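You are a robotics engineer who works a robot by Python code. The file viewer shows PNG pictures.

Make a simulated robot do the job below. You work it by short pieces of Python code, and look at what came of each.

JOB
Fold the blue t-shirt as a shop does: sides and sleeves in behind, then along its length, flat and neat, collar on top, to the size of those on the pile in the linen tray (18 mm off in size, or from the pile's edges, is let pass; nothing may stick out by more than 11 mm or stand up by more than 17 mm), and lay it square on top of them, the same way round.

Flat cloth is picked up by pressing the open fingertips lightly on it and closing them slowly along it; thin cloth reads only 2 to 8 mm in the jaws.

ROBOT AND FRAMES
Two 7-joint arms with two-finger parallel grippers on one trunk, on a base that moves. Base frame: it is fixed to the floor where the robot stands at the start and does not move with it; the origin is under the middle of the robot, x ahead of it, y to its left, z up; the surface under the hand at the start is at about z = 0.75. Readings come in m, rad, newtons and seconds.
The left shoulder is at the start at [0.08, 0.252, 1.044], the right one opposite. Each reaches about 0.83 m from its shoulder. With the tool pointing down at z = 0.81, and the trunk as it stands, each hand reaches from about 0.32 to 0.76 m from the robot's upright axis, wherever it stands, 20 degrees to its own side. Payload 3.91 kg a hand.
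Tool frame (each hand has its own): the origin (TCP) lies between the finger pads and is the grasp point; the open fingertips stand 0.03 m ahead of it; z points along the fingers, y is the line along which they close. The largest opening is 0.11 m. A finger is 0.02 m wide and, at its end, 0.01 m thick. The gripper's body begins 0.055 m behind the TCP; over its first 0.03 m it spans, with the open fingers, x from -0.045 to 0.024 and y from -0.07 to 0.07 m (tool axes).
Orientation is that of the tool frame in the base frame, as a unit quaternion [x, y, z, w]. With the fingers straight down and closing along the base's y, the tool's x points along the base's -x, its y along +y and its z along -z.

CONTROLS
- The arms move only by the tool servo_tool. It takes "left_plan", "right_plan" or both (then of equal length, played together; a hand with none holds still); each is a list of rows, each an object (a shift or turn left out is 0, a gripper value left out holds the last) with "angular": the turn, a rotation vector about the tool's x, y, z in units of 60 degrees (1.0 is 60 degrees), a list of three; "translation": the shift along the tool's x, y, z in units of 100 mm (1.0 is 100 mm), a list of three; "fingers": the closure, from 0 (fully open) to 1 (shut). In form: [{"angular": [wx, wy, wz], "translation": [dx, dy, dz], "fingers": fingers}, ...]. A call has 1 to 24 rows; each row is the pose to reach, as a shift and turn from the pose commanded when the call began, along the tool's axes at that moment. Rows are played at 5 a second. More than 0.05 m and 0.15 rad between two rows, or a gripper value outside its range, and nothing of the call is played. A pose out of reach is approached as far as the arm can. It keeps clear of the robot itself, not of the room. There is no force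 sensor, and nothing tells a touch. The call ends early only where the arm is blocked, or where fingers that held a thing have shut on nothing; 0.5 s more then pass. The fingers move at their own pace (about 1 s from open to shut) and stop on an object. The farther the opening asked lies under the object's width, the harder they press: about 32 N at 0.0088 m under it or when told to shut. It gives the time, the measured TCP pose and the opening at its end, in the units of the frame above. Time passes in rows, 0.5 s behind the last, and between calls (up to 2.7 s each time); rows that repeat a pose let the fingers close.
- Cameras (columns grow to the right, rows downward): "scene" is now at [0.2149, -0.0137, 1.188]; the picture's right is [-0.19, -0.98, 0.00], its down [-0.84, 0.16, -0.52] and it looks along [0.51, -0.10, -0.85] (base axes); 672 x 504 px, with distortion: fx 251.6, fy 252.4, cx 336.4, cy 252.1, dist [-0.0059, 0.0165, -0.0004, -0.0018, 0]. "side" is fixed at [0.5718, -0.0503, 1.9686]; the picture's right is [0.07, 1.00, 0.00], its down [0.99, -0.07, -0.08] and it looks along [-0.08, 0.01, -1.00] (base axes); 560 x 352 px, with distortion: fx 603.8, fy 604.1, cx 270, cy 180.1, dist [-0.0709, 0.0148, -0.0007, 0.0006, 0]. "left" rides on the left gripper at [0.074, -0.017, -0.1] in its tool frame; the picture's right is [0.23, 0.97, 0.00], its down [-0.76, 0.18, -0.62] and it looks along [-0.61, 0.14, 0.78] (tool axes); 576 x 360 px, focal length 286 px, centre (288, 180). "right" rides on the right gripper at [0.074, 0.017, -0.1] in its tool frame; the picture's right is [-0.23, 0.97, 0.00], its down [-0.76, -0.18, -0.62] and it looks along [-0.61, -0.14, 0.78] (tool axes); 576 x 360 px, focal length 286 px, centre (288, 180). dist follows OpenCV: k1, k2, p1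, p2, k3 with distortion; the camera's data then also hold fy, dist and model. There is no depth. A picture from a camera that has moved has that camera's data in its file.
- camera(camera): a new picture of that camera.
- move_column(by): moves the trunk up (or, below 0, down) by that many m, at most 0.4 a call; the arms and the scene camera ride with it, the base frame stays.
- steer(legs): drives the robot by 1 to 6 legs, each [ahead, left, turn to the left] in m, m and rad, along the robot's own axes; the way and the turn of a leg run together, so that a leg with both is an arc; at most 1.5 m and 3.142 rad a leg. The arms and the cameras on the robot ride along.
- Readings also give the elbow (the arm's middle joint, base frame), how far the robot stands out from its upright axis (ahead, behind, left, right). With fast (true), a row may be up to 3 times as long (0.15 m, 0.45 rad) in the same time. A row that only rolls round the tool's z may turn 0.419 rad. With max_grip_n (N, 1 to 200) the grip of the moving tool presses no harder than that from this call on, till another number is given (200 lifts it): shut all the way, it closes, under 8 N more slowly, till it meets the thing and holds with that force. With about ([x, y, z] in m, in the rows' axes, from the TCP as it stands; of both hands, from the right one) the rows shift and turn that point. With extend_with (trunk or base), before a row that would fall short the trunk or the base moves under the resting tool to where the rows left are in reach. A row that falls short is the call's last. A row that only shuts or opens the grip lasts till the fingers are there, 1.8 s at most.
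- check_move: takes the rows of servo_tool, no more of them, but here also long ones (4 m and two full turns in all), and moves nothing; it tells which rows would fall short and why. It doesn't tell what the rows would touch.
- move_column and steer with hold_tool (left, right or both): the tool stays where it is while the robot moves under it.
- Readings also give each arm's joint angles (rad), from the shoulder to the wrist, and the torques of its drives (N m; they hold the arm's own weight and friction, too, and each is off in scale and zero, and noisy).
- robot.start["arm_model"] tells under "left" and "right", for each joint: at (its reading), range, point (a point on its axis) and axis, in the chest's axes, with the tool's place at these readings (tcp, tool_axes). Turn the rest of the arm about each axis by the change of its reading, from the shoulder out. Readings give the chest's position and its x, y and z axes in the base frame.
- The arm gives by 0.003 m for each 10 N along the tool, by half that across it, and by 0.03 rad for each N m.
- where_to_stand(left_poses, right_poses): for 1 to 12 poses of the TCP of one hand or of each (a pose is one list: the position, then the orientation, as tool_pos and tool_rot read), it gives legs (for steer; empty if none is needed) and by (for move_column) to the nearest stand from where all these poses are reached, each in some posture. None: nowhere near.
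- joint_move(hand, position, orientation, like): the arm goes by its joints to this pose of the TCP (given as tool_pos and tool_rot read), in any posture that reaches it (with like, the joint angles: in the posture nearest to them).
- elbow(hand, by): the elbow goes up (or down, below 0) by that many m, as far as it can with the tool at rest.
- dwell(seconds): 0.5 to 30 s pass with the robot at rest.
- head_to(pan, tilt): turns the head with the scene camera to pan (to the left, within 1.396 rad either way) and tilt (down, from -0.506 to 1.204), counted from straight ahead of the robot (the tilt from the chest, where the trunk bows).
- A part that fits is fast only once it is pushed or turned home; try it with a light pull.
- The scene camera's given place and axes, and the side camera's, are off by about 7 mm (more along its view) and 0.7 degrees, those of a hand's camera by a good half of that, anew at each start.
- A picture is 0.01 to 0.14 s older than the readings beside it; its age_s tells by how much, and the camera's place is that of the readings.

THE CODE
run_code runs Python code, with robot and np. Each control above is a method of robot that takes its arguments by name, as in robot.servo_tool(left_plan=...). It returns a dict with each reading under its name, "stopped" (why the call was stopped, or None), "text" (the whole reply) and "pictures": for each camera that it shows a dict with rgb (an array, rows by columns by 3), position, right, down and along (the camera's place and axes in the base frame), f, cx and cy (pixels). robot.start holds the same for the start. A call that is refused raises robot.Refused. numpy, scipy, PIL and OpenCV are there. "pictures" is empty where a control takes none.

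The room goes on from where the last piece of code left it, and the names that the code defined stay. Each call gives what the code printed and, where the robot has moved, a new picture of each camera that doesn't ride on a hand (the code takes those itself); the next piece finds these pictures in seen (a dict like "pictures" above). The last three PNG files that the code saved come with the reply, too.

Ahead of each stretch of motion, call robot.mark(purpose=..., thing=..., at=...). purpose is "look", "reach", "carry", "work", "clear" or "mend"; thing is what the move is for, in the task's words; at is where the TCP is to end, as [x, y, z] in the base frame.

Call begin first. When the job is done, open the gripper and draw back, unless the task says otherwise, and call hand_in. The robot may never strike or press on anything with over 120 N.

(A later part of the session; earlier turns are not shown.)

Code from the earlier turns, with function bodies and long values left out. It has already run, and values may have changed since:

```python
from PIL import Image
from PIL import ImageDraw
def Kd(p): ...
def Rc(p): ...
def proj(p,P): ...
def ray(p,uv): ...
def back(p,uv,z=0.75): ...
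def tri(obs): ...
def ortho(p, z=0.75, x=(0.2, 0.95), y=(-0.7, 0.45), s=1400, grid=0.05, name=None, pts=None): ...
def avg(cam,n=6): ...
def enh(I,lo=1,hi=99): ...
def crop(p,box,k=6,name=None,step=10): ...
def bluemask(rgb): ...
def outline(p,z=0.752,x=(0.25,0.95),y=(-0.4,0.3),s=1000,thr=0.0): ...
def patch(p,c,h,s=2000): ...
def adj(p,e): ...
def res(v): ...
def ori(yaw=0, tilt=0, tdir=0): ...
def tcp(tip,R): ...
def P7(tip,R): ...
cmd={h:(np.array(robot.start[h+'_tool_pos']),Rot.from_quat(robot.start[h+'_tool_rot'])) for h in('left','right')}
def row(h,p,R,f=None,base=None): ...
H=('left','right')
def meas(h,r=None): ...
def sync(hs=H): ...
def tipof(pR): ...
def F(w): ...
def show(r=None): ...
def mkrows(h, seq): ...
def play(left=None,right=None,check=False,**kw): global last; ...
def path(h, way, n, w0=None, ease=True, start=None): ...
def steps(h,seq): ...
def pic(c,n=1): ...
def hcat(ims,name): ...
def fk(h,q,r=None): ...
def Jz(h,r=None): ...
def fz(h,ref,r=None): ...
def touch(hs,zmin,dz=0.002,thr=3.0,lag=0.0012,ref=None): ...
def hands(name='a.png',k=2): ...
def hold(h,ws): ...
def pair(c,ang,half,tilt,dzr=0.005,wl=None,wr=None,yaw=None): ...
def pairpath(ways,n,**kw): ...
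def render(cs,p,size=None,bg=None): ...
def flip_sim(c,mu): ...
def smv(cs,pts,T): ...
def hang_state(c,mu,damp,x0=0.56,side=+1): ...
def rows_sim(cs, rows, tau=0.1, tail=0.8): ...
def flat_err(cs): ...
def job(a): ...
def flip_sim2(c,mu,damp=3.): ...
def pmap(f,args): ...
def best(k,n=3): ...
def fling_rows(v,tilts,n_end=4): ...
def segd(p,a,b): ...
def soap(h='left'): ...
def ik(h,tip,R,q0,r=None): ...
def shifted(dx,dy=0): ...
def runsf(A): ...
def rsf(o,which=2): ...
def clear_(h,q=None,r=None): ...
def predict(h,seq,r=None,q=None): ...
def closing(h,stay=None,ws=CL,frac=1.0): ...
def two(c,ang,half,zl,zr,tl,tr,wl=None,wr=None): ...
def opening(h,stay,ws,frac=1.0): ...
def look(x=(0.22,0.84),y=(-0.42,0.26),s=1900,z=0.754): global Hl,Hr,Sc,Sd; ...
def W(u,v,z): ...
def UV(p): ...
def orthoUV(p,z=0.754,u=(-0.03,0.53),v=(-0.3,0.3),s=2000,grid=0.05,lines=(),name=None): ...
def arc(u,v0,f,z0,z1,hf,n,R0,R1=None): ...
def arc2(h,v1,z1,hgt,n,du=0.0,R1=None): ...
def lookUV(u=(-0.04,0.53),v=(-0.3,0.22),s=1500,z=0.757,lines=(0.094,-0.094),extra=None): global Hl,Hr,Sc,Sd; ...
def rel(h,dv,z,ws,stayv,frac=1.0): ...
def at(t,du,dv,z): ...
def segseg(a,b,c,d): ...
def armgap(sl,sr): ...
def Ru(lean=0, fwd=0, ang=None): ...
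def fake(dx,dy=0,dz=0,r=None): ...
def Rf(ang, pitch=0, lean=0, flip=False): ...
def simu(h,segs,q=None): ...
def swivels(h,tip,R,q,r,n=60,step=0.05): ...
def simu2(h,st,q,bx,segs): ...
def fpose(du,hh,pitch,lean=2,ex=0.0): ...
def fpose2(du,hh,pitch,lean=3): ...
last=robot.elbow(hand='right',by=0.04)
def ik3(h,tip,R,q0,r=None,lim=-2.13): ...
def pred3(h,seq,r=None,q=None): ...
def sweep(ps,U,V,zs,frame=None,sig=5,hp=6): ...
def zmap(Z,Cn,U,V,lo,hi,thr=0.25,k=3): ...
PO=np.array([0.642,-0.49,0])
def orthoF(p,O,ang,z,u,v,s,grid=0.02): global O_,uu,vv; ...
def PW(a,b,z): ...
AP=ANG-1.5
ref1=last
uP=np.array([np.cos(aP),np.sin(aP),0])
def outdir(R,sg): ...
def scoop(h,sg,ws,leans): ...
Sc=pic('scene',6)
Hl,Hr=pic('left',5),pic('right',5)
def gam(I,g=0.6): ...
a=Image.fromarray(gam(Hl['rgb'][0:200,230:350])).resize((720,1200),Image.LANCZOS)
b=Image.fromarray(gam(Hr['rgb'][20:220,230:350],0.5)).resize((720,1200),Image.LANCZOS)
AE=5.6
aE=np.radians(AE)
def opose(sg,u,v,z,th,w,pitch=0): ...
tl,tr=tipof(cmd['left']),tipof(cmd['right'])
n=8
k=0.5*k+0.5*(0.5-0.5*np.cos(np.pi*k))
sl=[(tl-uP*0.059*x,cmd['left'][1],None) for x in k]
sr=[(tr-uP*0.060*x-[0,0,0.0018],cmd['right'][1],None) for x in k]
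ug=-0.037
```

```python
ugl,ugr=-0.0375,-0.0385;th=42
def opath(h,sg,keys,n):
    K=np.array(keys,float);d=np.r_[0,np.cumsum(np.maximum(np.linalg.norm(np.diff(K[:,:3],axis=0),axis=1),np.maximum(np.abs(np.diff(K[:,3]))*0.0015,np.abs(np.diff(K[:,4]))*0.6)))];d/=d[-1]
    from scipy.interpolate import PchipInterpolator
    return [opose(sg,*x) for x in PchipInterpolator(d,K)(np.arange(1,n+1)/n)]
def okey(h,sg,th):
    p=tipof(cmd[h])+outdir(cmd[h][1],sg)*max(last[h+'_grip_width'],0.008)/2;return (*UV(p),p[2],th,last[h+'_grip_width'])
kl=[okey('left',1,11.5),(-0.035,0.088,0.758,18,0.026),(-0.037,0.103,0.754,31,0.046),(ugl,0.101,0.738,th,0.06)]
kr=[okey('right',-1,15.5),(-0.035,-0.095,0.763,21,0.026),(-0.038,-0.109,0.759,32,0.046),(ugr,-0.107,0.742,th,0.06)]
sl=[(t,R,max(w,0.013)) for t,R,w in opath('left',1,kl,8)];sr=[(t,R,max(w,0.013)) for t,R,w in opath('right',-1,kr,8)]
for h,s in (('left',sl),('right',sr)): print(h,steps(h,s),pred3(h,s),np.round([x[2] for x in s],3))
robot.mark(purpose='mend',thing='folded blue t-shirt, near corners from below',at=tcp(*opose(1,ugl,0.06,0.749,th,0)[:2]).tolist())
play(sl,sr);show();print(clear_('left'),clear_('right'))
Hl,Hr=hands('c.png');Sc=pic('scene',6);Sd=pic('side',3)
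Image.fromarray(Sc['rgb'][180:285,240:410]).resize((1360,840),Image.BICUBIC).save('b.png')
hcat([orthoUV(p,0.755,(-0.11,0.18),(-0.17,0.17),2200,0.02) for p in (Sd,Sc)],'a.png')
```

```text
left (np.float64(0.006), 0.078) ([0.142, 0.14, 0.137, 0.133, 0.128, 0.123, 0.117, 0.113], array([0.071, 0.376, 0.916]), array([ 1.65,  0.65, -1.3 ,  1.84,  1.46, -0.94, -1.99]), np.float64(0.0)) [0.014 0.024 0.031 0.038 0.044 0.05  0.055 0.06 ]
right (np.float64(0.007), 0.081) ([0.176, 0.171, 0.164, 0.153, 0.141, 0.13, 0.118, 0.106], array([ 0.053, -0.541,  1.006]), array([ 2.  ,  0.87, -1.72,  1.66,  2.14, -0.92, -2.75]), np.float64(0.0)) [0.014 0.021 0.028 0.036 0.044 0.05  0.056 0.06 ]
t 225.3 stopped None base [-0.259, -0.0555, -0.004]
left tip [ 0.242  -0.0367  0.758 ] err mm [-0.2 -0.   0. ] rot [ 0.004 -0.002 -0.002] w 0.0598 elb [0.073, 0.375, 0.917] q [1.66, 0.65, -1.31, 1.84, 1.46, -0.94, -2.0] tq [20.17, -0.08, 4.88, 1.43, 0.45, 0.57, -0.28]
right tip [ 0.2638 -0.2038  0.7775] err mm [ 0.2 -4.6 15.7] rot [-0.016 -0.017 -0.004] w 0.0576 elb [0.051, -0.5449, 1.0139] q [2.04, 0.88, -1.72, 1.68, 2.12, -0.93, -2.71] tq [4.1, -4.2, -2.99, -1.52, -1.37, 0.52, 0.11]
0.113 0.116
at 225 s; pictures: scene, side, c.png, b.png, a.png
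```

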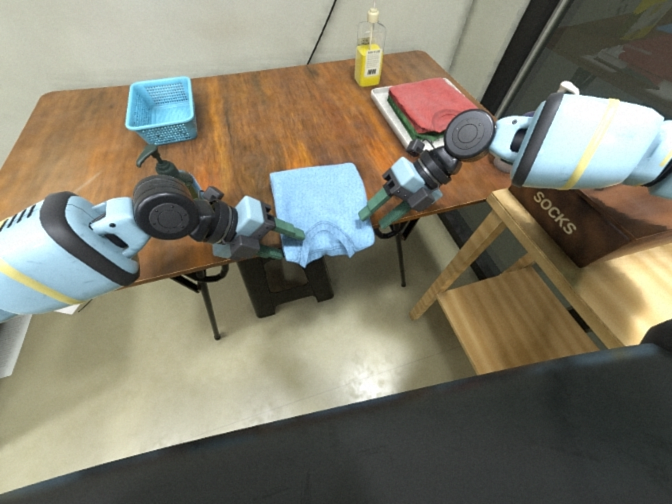

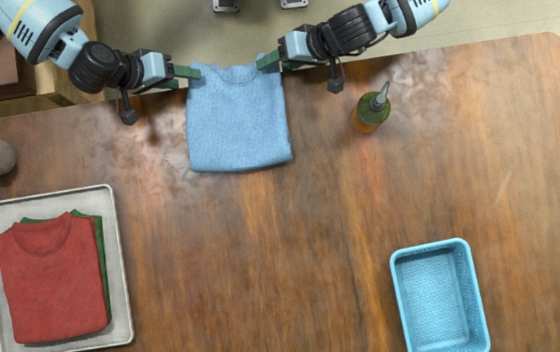

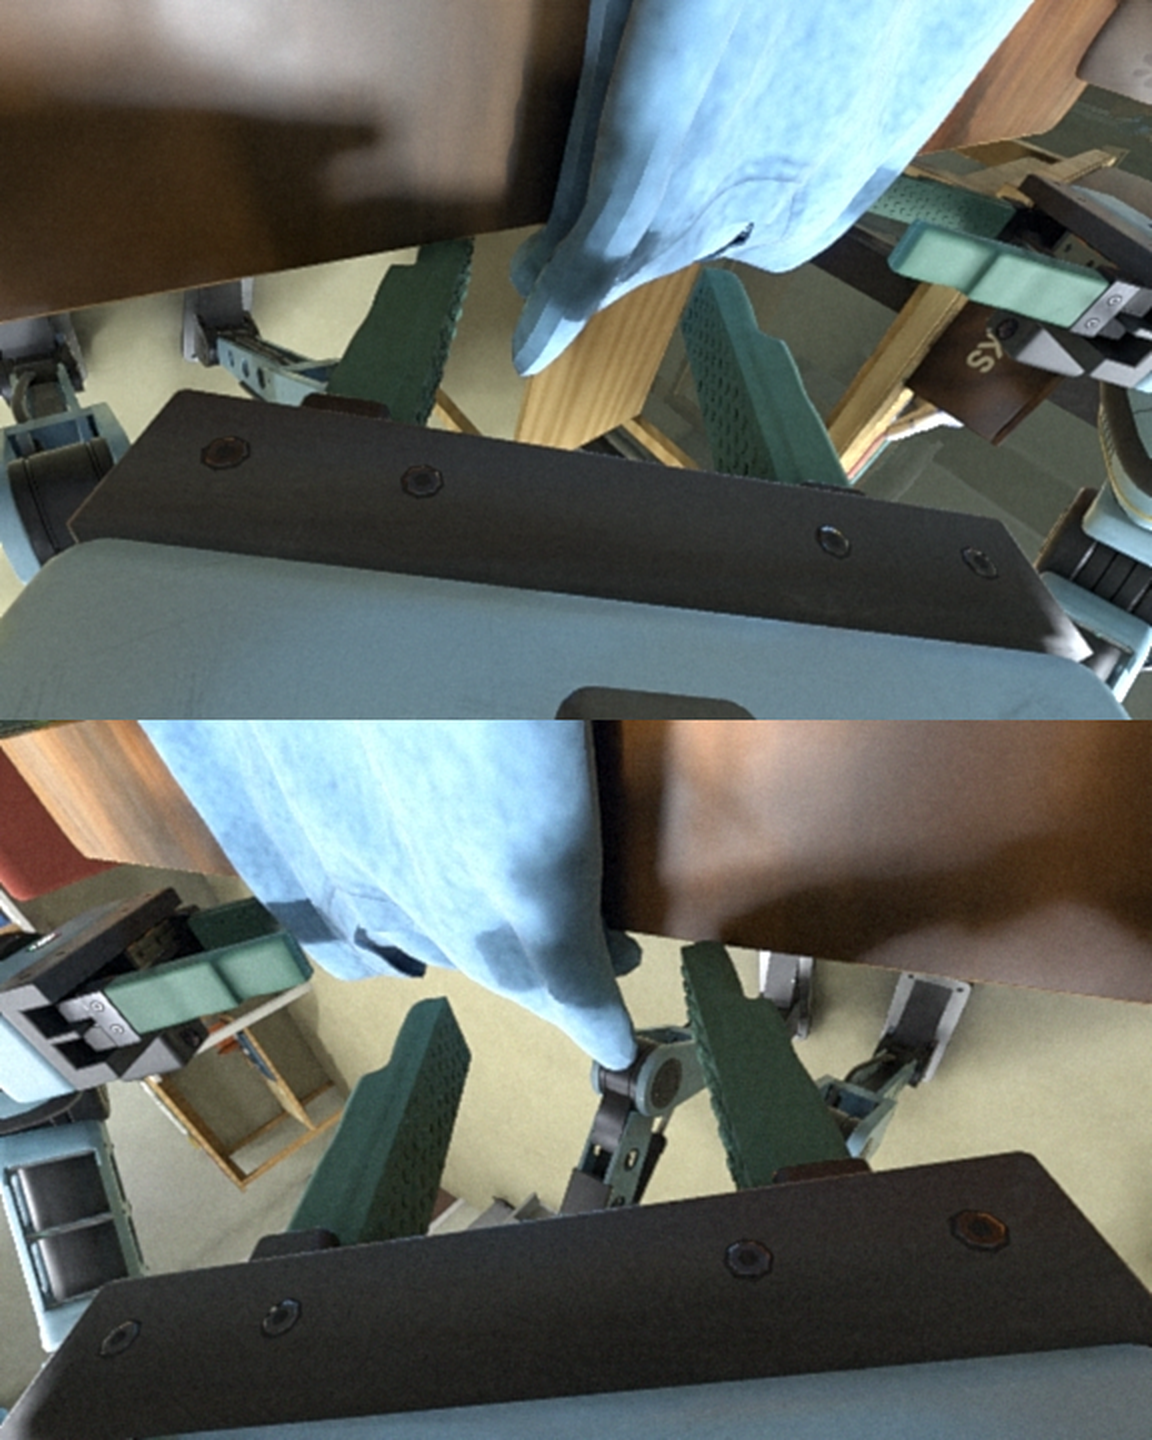

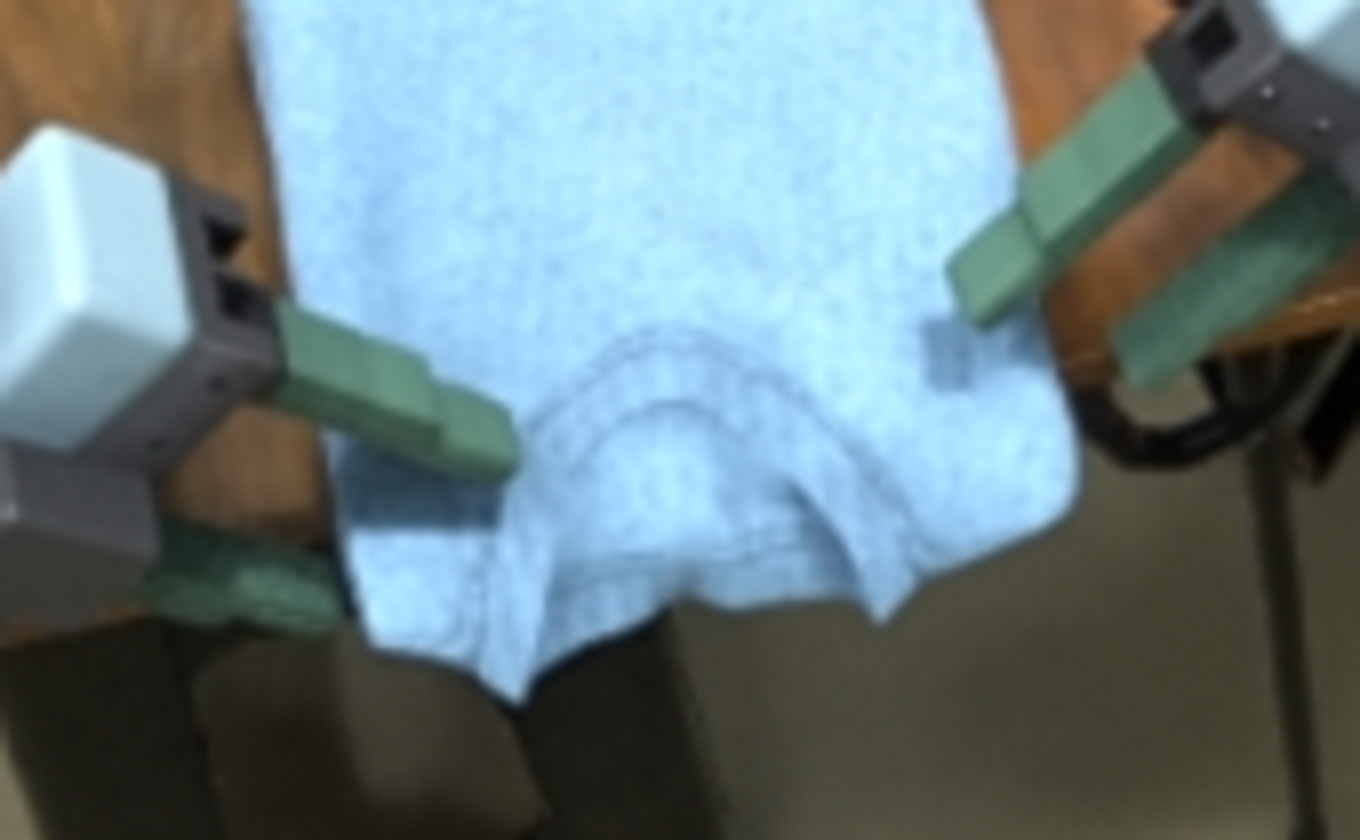

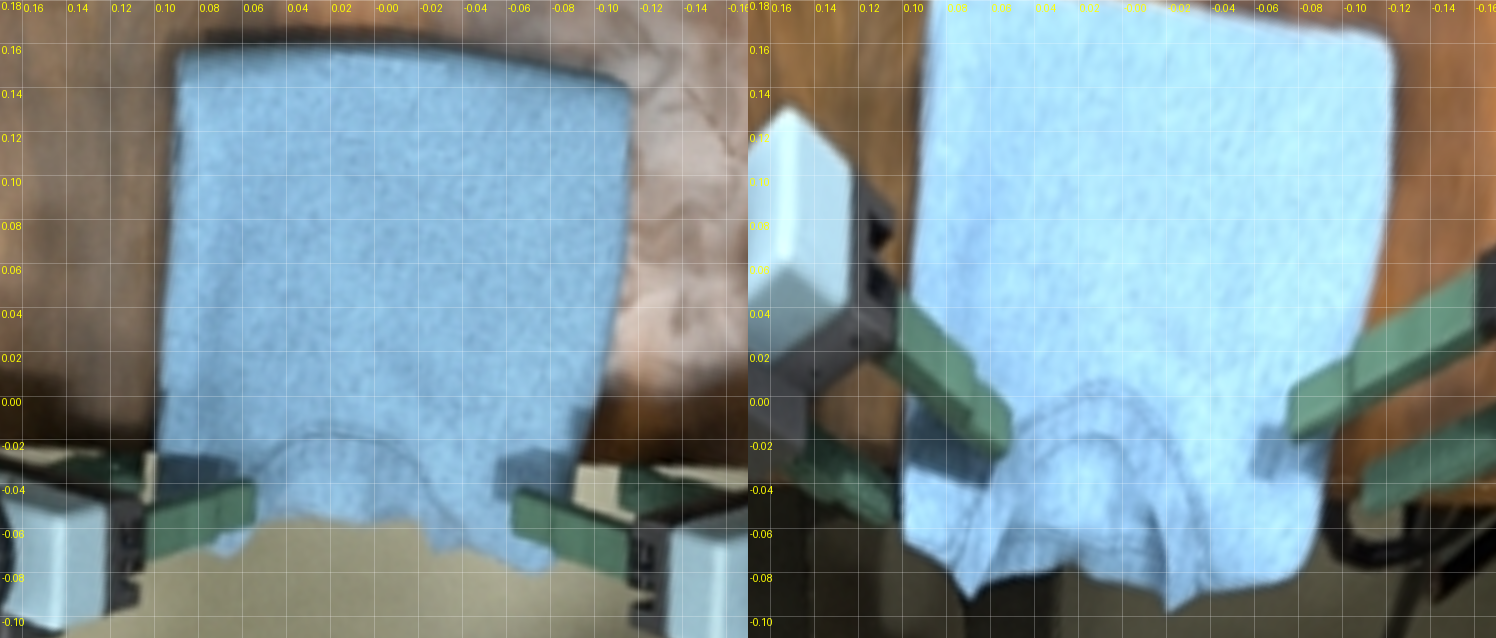

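```python
print('force approx',fz('right',ref1))
ugr=-0.0435
sr=[opose(-1,-0.0385,-0.109,0.753,th,0.06),opose(-1,-0.039,-0.110,0.761,th,0.06),opose(-1,ugr,-0.110,0.761,th,0.06),opose(-1,ugr,-0.110,0.754,th,0.06)]
play(None,sr);show()
Hr=pic('right',3)
e=(meas('right')[0]-cmd['right'][0])[2]
if abs(e)<0.0015:
    play(None,[opose(-1,ugr,-0.109,0.747,th,0.06),opose(-1,ugr,-0.108,0.741,th,0.06)]);show()
Hl,Hr2=pic('left',4),pic('right',4)
def tr_(p): return Image.fromarray(gam(p['rgb'][30:210,180:400],0.7)).resize((880,720),Image.LANCZOS)
hcat([tr_(Hl),tr_(Hr2)],'a.png');print(clear_('right'))
```

```text
force approx 30.157082726733645
t 226.4 stopped None base [-0.259, -0.0555, -0.003]
left tip [ 0.2424 -0.0366  0.7574] err mm [ 0.3  0.1 -0.6] rot [ 0.004  0.003 -0.004] w 0.0598 elb [0.073, 0.375, 0.917] q [1.65, 0.65, -1.31, 1.84, 1.46, -0.94, -2.0] tq [21.46, 1.35, 5.3, 0.61, -0.25, 0.81, -0.28]
right tip [ 0.2578 -0.2028  0.7746] err mm [-0.8 -0.3  0.6] rot [-0.004 -0.003  0.001] w 0.0598 elb [0.0481, -0.547, 1.013] q [2.03, 0.89, -1.72, 1.7, 2.14, -0.92, -2.72] tq [17.68, -0.11, 7.56, -0.78, 0.66, 0.25, 0.14]
t 227.1 stopped None base [-0.259, -0.0555, -0.003]
left tip [ 0.2424 -0.0366  0.7573] err mm [ 0.4  0.1 -0.7] rot [ 0.004  0.005 -0.005] w 0.0598 elb [0.073, 0.375, 0.917] q [1.65, 0.65, -1.31, 1.84, 1.46, -0.94, -2.0] tq [21.51, 1.2, 5.15, 0.58, -0.26, 0.79, -0.27]
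right tip [ 0.258  -0.2004  0.7611] err mm [-0.5  0.1  0.1] rot [-0.004 -0.005 -0.   ] w 0.0598 elb [0.05, -0.5441, 1.006] q [2.0, 0.88, -1.72, 1.69, 2.13, -0.91, -2.74] tq [17.78, -0.11, 7.54, -0.47, 0.51, 0.21, 0.2]
0.105
at 227 s; pictures: scene, side, a.png
```

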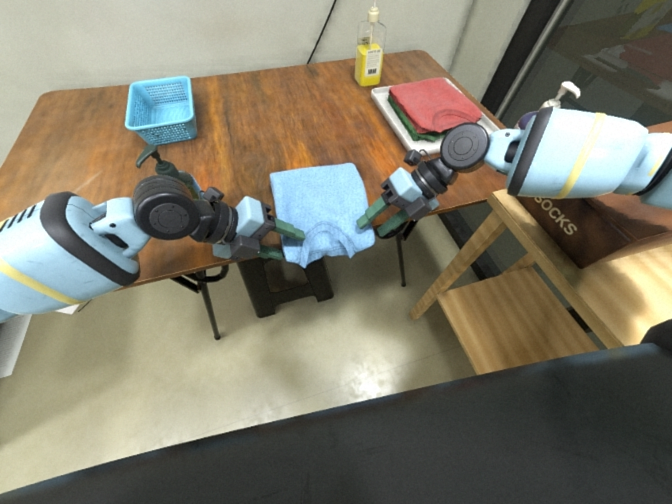

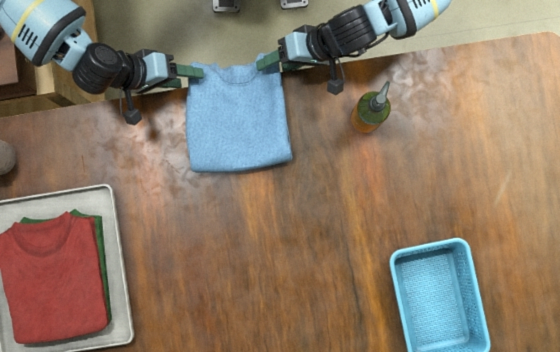

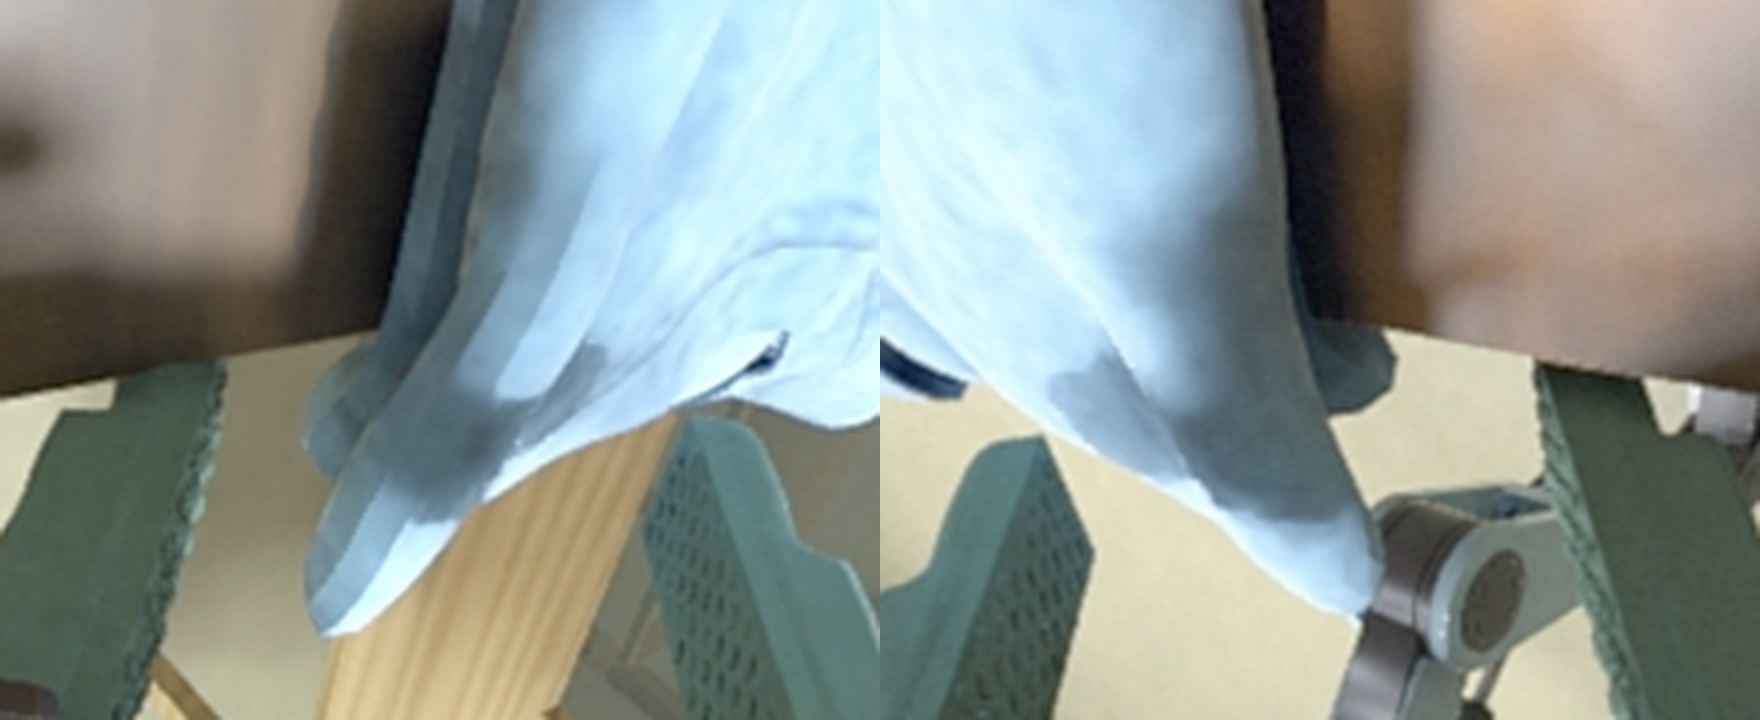

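```python
Hr=Hr2
for nm,p,px in (('L edge at table',Hl,(180+380/4,30+330/4)),('L hem side',Hl,(180+303/4,30+435/4)),('L hem end',Hl,(180+335/4,30+478/4)),('L top corner',Hl,(180+325/4,30+632/4)),('R edge at table',Hr,(180+430/4,30+318/4)),('R hem side',Hr,(180+515/4,30+365/4)),('R hem end',Hr,(180+465/4,30+412/4)),('R top corner',Hr,(180+490/4,30+615/4))):
    print(nm,[(z,UV(back(p,np.array([px]),z)[0]).tolist()) for z in (0.765,0.755,0.745,0.735,0.725)])
Sc=pic('scene',8)
Image.fromarray(gam(Sc['rgb'][205:280,255:400],0.55)).resize((1450,750),Image.BICUBIC).save('b.png')
```

```text
L edge at table [(0.765, [-0.0166, 0.099]), (0.755, [-0.0236, 0.0891]), (0.745, [-0.0307, 0.0793]), (0.735, [-0.0377, 0.0695]), (0.725, [-0.0447, 0.0596])]
L hem side [(0.765, [-0.0282, 0.1076]), (0.755, [-0.0366, 0.0989]), (0.745, [-0.045, 0.0901]), (0.735, [-0.0534, 0.0813]), (0.725, [-0.0618, 0.0725])]
L hem end [(0.765, [-0.0359, 0.1016]), (0.755, [-0.0452, 0.0921]), (0.745, [-0.0546, 0.0825]), (0.735, [-0.0639, 0.073]), (0.725, [-0.0733, 0.0635])]
L top corner [(0.765, [-0.0626, 0.0981]), (0.755, [-0.0751, 0.0882]), (0.745, [-0.0877, 0.0783]), (0.735, [-0.1003, 0.0683]), (0.725, [-0.1128, 0.0584])]
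R edge at table [(0.765, [-0.0206, -0.0967]), (0.755, [-0.0269, -0.0853]), (0.745, [-0.0331, -0.074]), (0.735, [-0.0393, -0.0626]), (0.725, [-0.0456, -0.0512])]
R hem side [(0.765, [-0.0246, -0.1073]), (0.755, [-0.0313, -0.0973]), (0.745, [-0.0381, -0.0874]), (0.735, [-0.0449, -0.0774]), (0.725, [-0.0516, -0.0675])]
R hem end [(0.765, [-0.0316, -0.0982]), (0.755, [-0.0393, -0.0871]), (0.745, [-0.047, -0.0759]), (0.735, [-0.0547, -0.0648]), (0.725, [-0.0624, -0.0536])]
R top corner [(0.765, [-0.0624, -0.093]), (0.755, [-0.0742, -0.0811]), (0.745, [-0.086, -0.0693]), (0.735, [-0.0977, -0.0574]), (0.725, [-0.1095, -0.0456])]
at 227 s; pictures: b.png
```

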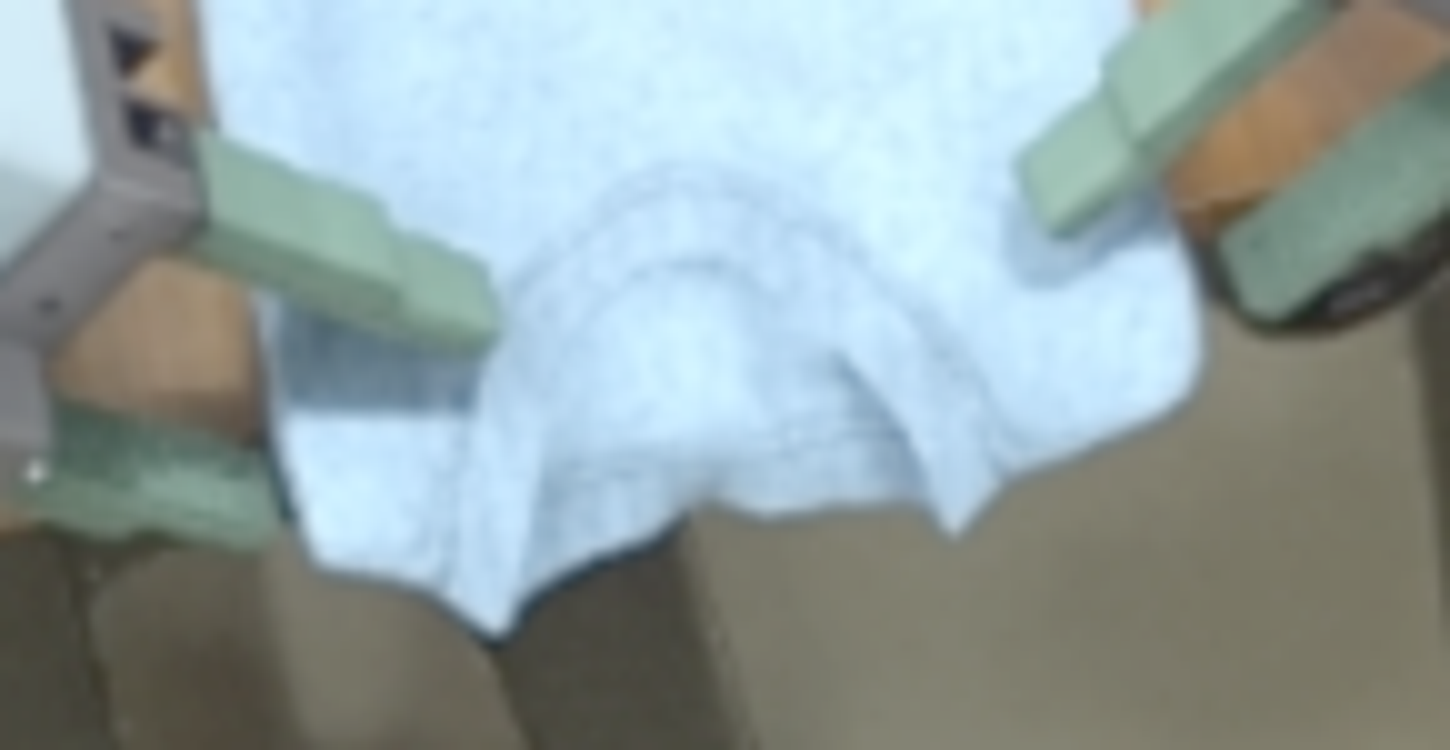

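```python
kl=[(ugl,0.101,0.738,th,0.06),(ugl,0.091,0.728,th,0.074),(ugl,0.068,0.728,th,0.076),(ugl,0.061,0.738,th,0.066),(ugl,0.061,0.749,th,0.05)]
sl=opath('left',1,kl,7)+[opose(1,ugl,0.061,0.7495,th,w) for w in (0.038,0.026,0.015,0.0,0.0)]
kr=[(ugr,-0.108,0.741,th,0.06),(ugr,-0.104,0.728,th,0.078),(ugr,-0.097,0.722,th,0.086)]
sr=[opose(-1,*kr[0])]*8+opath('right',-1,kr,4)
for h,s in (('left',sl),('right',sr)): print(h,steps(h,s),pred3(h,s))
play(sl,sr);show();print(clear_('left'),clear_('right'))
Hl,Hr=pic('left',4),pic('right',4);hcat([tr_(Hl),tr_(Hr)],'a.png')
Sc=pic('scene',6);Image.fromarray(gam(Sc['rgb'][205:280,255:400],0.7)).resize((1450,750),Image.BICUBIC).save('b.png')
```

```text
left (np.float64(0.011), 0.0) ([0.117, 0.12, 0.124, 0.126, 0.128, 0.127, 0.125, 0.124, 0.123, 0.121, 0.121, 0.121], array([0.081, 0.359, 0.913]), array([ 1.65,  0.59, -1.32,  1.81,  1.43, -0.93, -1.97]), np.float64(0.0002))
right (np.float64(0.007), 0.0) ([0.105, 0.105, 0.105, 0.105, 0.105, 0.105, 0.105, 0.105, 0.104, 0.104, 0.104, 0.104], array([ 0.059, -0.534,  1.001]), array([ 1.99,  0.84, -1.74,  1.68,  2.1 , -0.86, -2.7 ]), np.float64(0.0001))
t 229.8 stopped None base [-0.259, -0.0555, -0.004]
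left tip [ 0.2458 -0.0606  0.7544] err mm [ 0.5 -3.1  1.9] rot [-0.013 -0.003 -0.006] w 0.0077 elb [0.082, 0.358, 0.9129] q [1.66, 0.59, -1.33, 1.8, 1.44, -0.92, -1.98] tq [18.58, 5.63, 3.35, -1.37, -0.88, -0.48, -0.15]
right tip [ 0.255  -0.1806  0.7503] err mm [-1.1 -0.6 -0.4] rot [-0.004 -0.005 -0.   ] w 0.0858 elb [0.0591, -0.534, 1.003] q [2.0, 0.84, -1.75, 1.69, 2.11, -0.85, -2.7] tq [17.53, 0.41, 7.48, -0.3, 0.49, 0.21, 0.16]
0.121 0.106
at 230 s; pictures: scene, side, a.png, b.png
```

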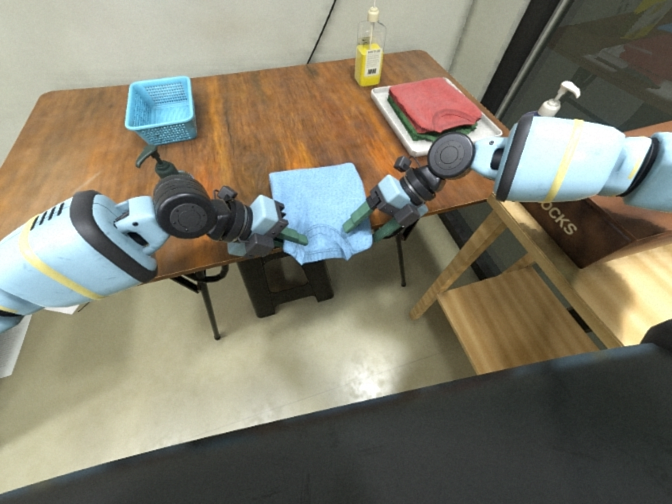

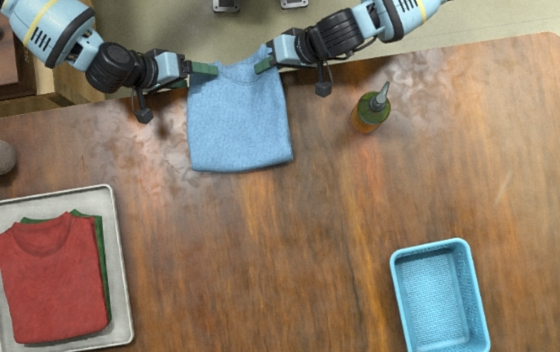

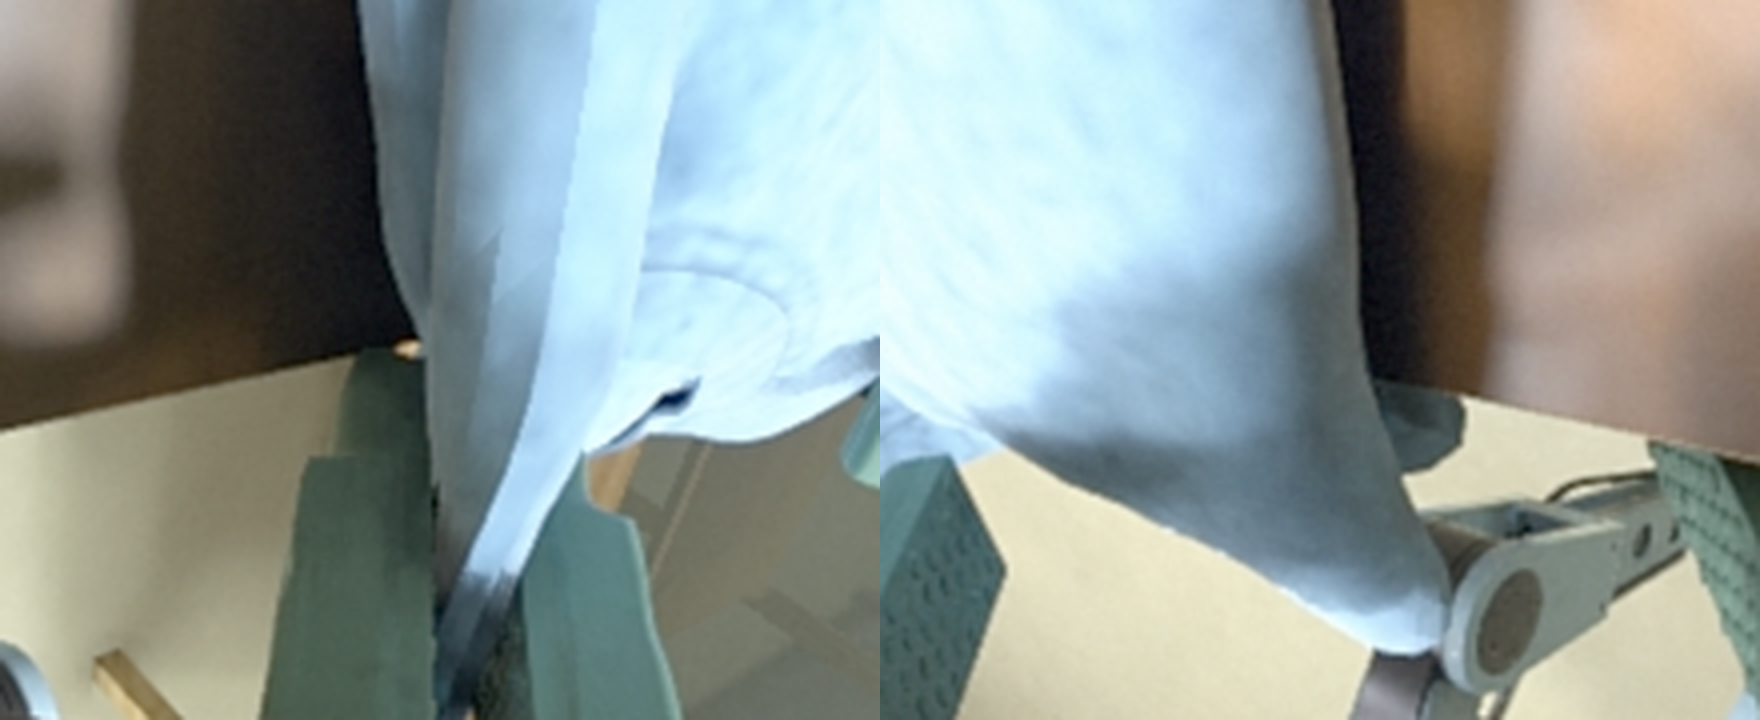

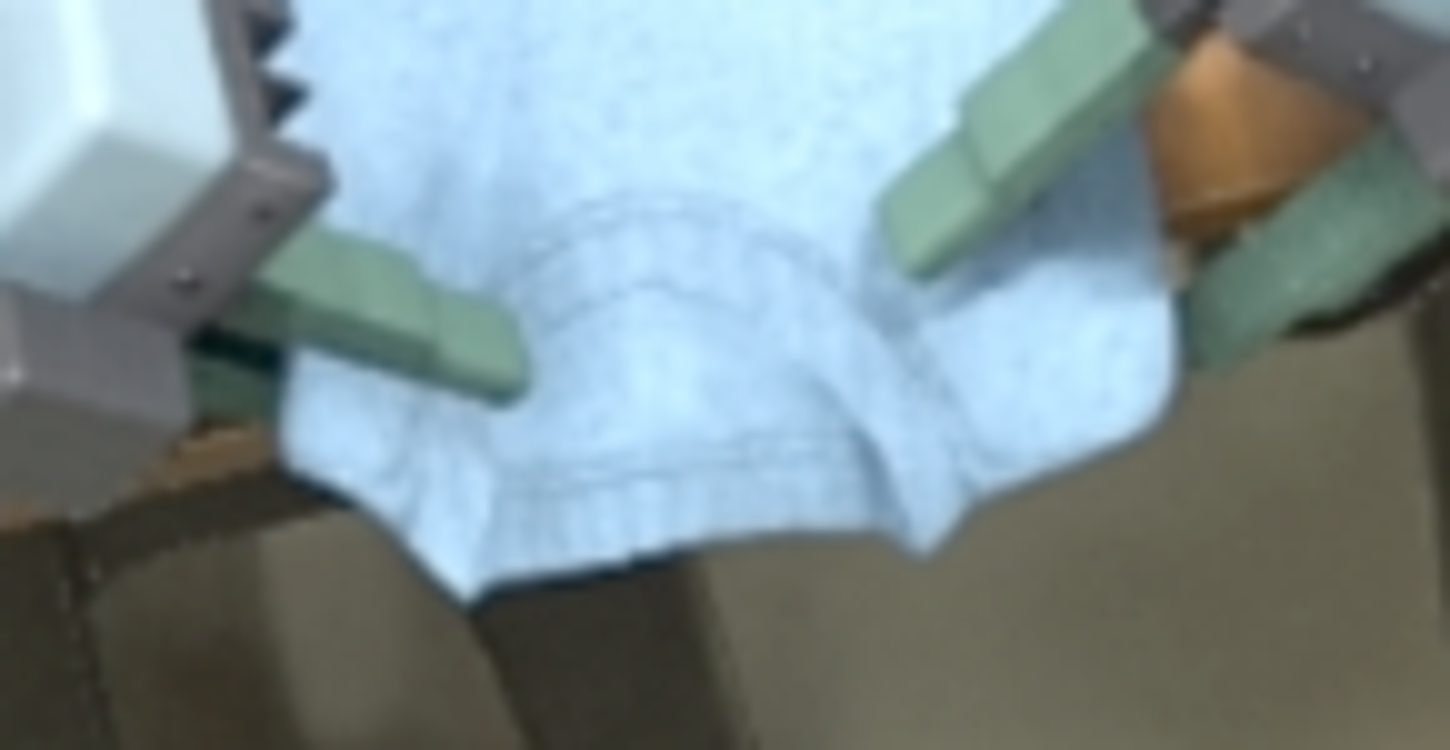

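```python
ugr=-0.0425
kr=[(-0.0435,-0.097,0.722,th,0.086),(ugr,-0.080,0.720,th,0.088),(ugr,-0.066,0.724,th,0.084),(ugr,-0.062,0.738,th,0.068),(ugr,-0.061,0.756,th,0.048)]
sr=opath('right',-1,kr,7)
sl=[(tipof(cmd['left'])+[0,0,0.005*min(1,(i+1)/3)],cmd['left'][1],None) for i in range(7)]
print(steps('right',sr),pred3('right',sr))
play(sl,sr);show()
Hr0=pic('right',3)
play(None,[opose(-1,ugr,-0.061,0.758,th,w) for w in (0.037,0.026,0.015,0.0,0.0)]);show()
Hl,Hr=pic('left',4),pic('right',4);hcat([tr_(Hr0),tr_(Hr)],'a.png')
Sc=pic('scene',6);Image.fromarray(gam(Sc['rgb'][205:280,255:400],0.7)).resize((1450,750),Image.BICUBIC).save('b.png')
```

```text
(np.float64(0.01), 0.0) ([0.108, 0.11, 0.113, 0.115, 0.117, 0.12, 0.122], array([ 0.068, -0.526,  1.013]), array([ 2.04,  0.8 , -1.75,  1.72,  2.1 , -0.85, -2.62]), np.float64(0.0002))
t 231.8 stopped None base [-0.259, -0.0555, -0.003]
left tip [ 0.2472 -0.0572  0.757 ] err mm [ 1.8  0.  -0.3] rot [-0.002 -0.002  0.   ] w 0.0074 elb [0.083, 0.3591, 0.9161] q [1.67, 0.59, -1.33, 1.81, 1.44, -0.93, -1.96] tq [19.6, 0.99, 3.96, 1.28, 0.27, 0.11, -0.09]
right tip [ 0.2535 -0.1584  0.7717] err mm [-0.4 -0.2 -0.3] rot [-0.004 -0.005 -0.   ] w 0.0483 elb [0.0679, -0.5262, 1.014] q [2.05, 0.81, -1.76, 1.73, 2.09, -0.85, -2.62] tq [18.54, -0.81, 7.52, -0.99, 0.6, 0.3, 0.12]
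t 233.2 stopped None base [-0.259, -0.0555, -0.003]
left tip [ 0.2464 -0.0577  0.7572] err mm [ 1.  -0.5 -0.1] rot [-0.002 -0.003 -0.002] w 0.0074 elb [0.082, 0.359, 0.9152] q [1.66, 0.59, -1.33, 1.81, 1.44, -0.93, -1.97] tq [19.0, 2.3, 4.12, 0.66, 0.1, -0.1, -0.08]
right tip [ 0.2552 -0.1715  0.7625] err mm [-0.2  1.3  1.7] rot [ 0.007 -0.008  0.005] w 0.0077 elb [0.062, -0.5319, 1.006] q [2.01, 0.83, -1.74, 1.7, 2.1, -0.86, -2.68] tq [15.74, 2.78, 5.92, -2.03, -0.15, -0.35, 0.15]
at 233 s; pictures: scene, side, a.png, b.png
```

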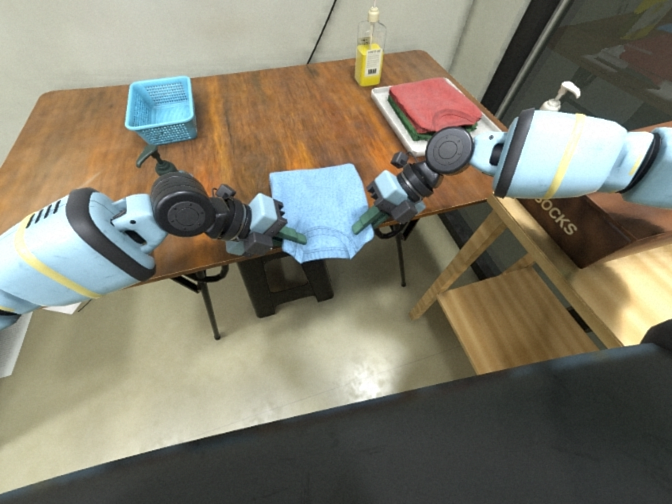

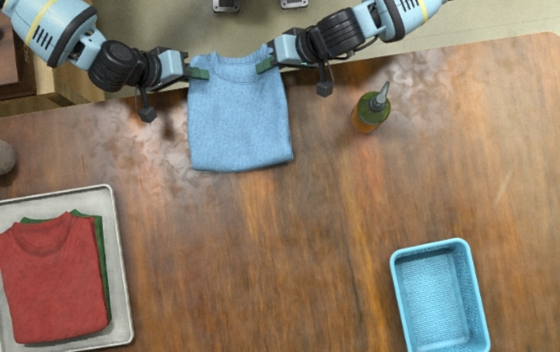

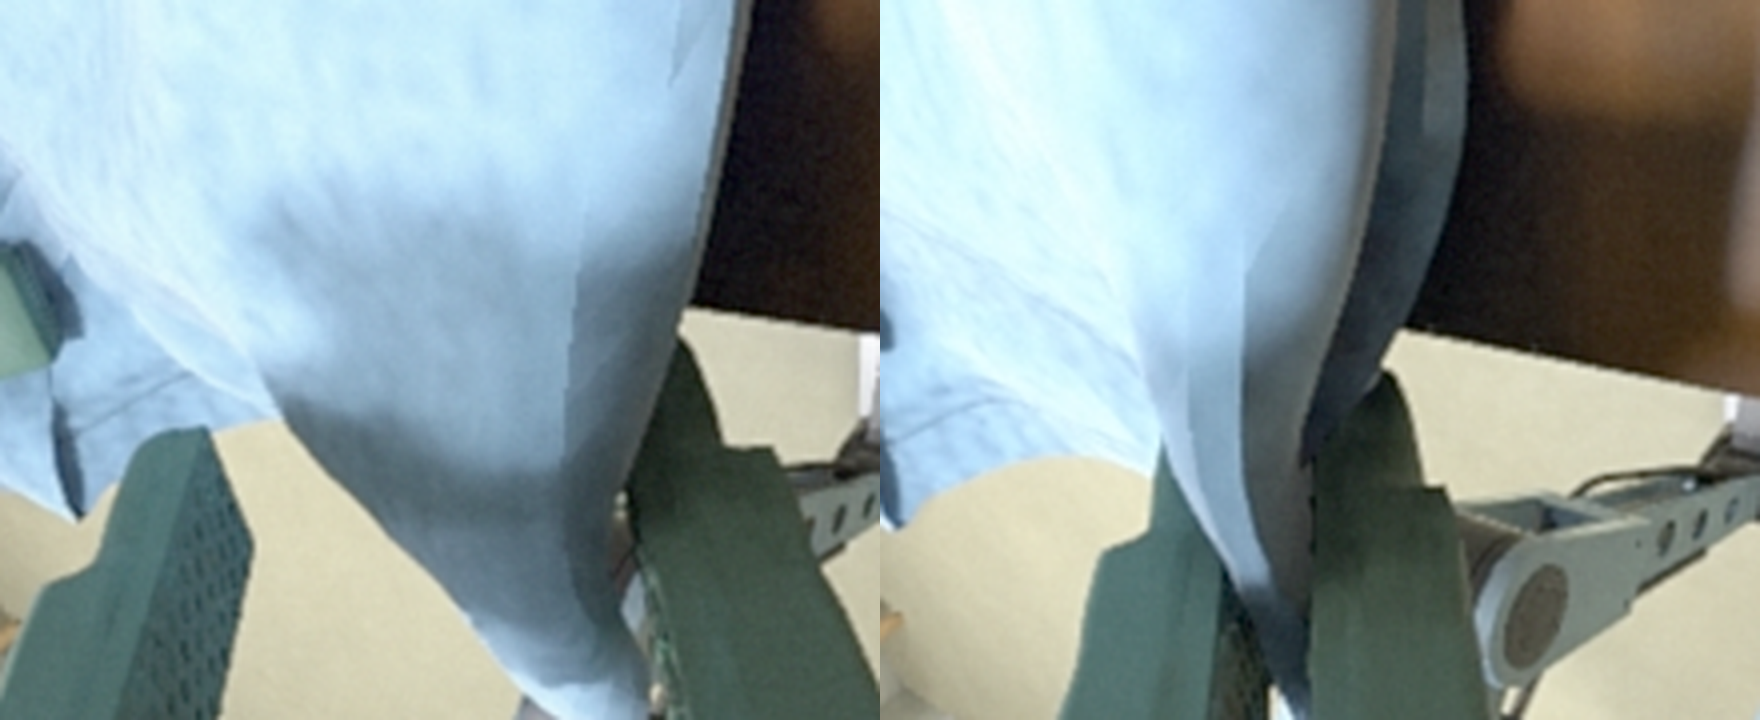

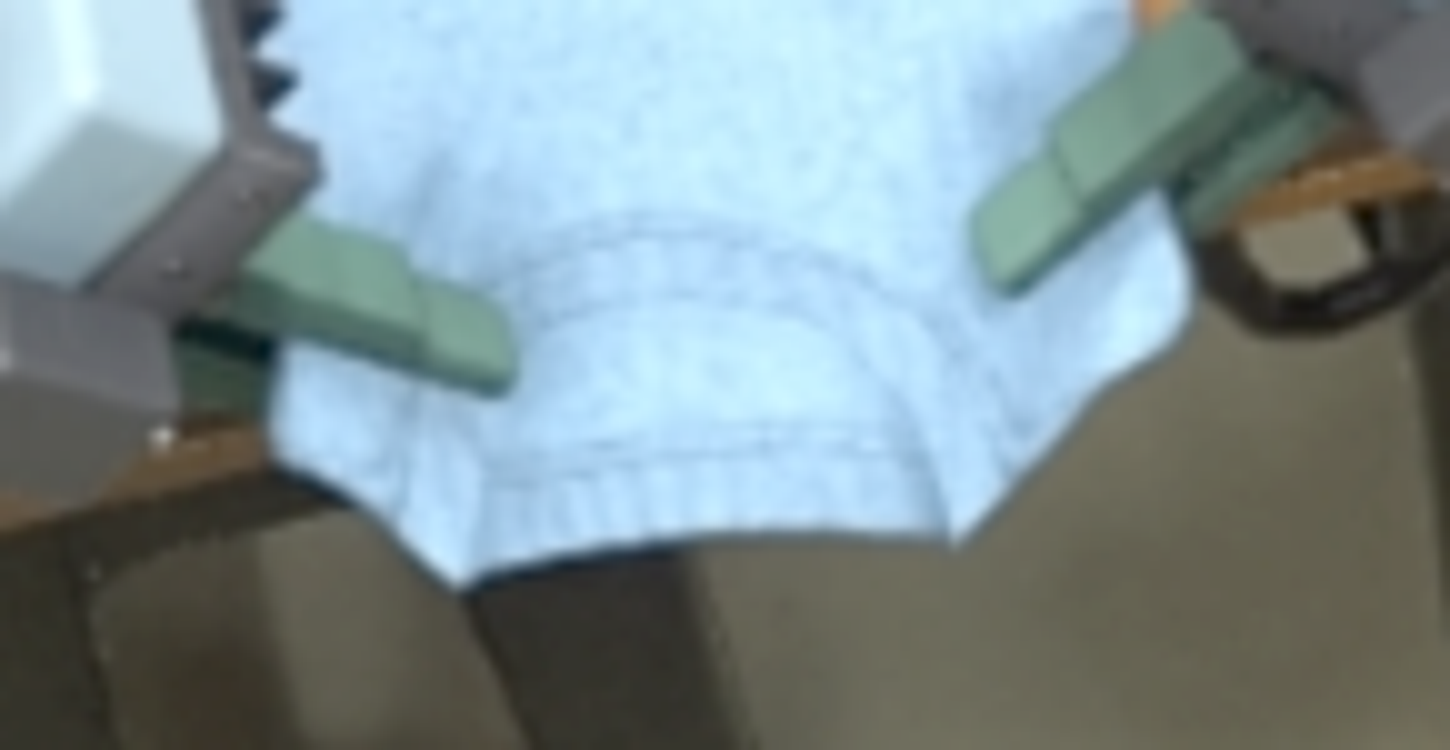

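```python
Sd=pic('side',6);Sd_grip=Sd
GL,GR=tipof(meas('left')),tipof(meas('right'));print(UV(GL),UV(GR),np.linalg.norm((GL-GR)[:2]))
I=orthoUV(Sd,0.768,(-0.11,0.19),(-0.14,0.14),3000,0.02);d=ImageDraw.Draw(I)
for g in (GL,GR):
    u,v=UV(g);x,y=(0.14-v)*3000,(0.19-u)*3000;d.ellipse([x-5,y-5,x+5,y+5],outline='red')
hcat([I,orthoF(Sd,PO,6.5,0.78,(-0.15,0.15),(-0.14,0.14),3000)],'a.png')
for pt,ll,lr in ((10,40,32),(20,40,32),(30,40,32)):
  lp=[P7(PW(0.125,0.062,1.0),Rf(6.5,pt,ll,True)),P7(PW(-0.075,0.062,0.795),Rf(6.5,0,ll,True)),P7(PW(-0.075,0.12,0.80),Rf(6.5,0,ll,True))]
  rp=[P7(PW(0.125,-0.056,1.0),Rf(6.5,pt,-lr,True)),P7(PW(-0.075,-0.056,0.795),Rf(6.5,0,-lr,True)),P7(PW(-0.075,-0.115,0.80),Rf(6.5,0,-lr,True))]
  r=robot.where_to_stand(left_poses=lp,right_poses=rp);print(pt,r['text'] if r else r)
```

```text
[-0.0367  0.0574] [-0.0424 -0.0566] 0.11409556136831561
10 legs: None
by: None
20 legs: [[0.375, -0.15, 0.0]]
by: 0.0
30 legs: [[0.375, -0.15, 0.0]]
by: 0.0
at 233 s; pictures: scene, side, a.png
```

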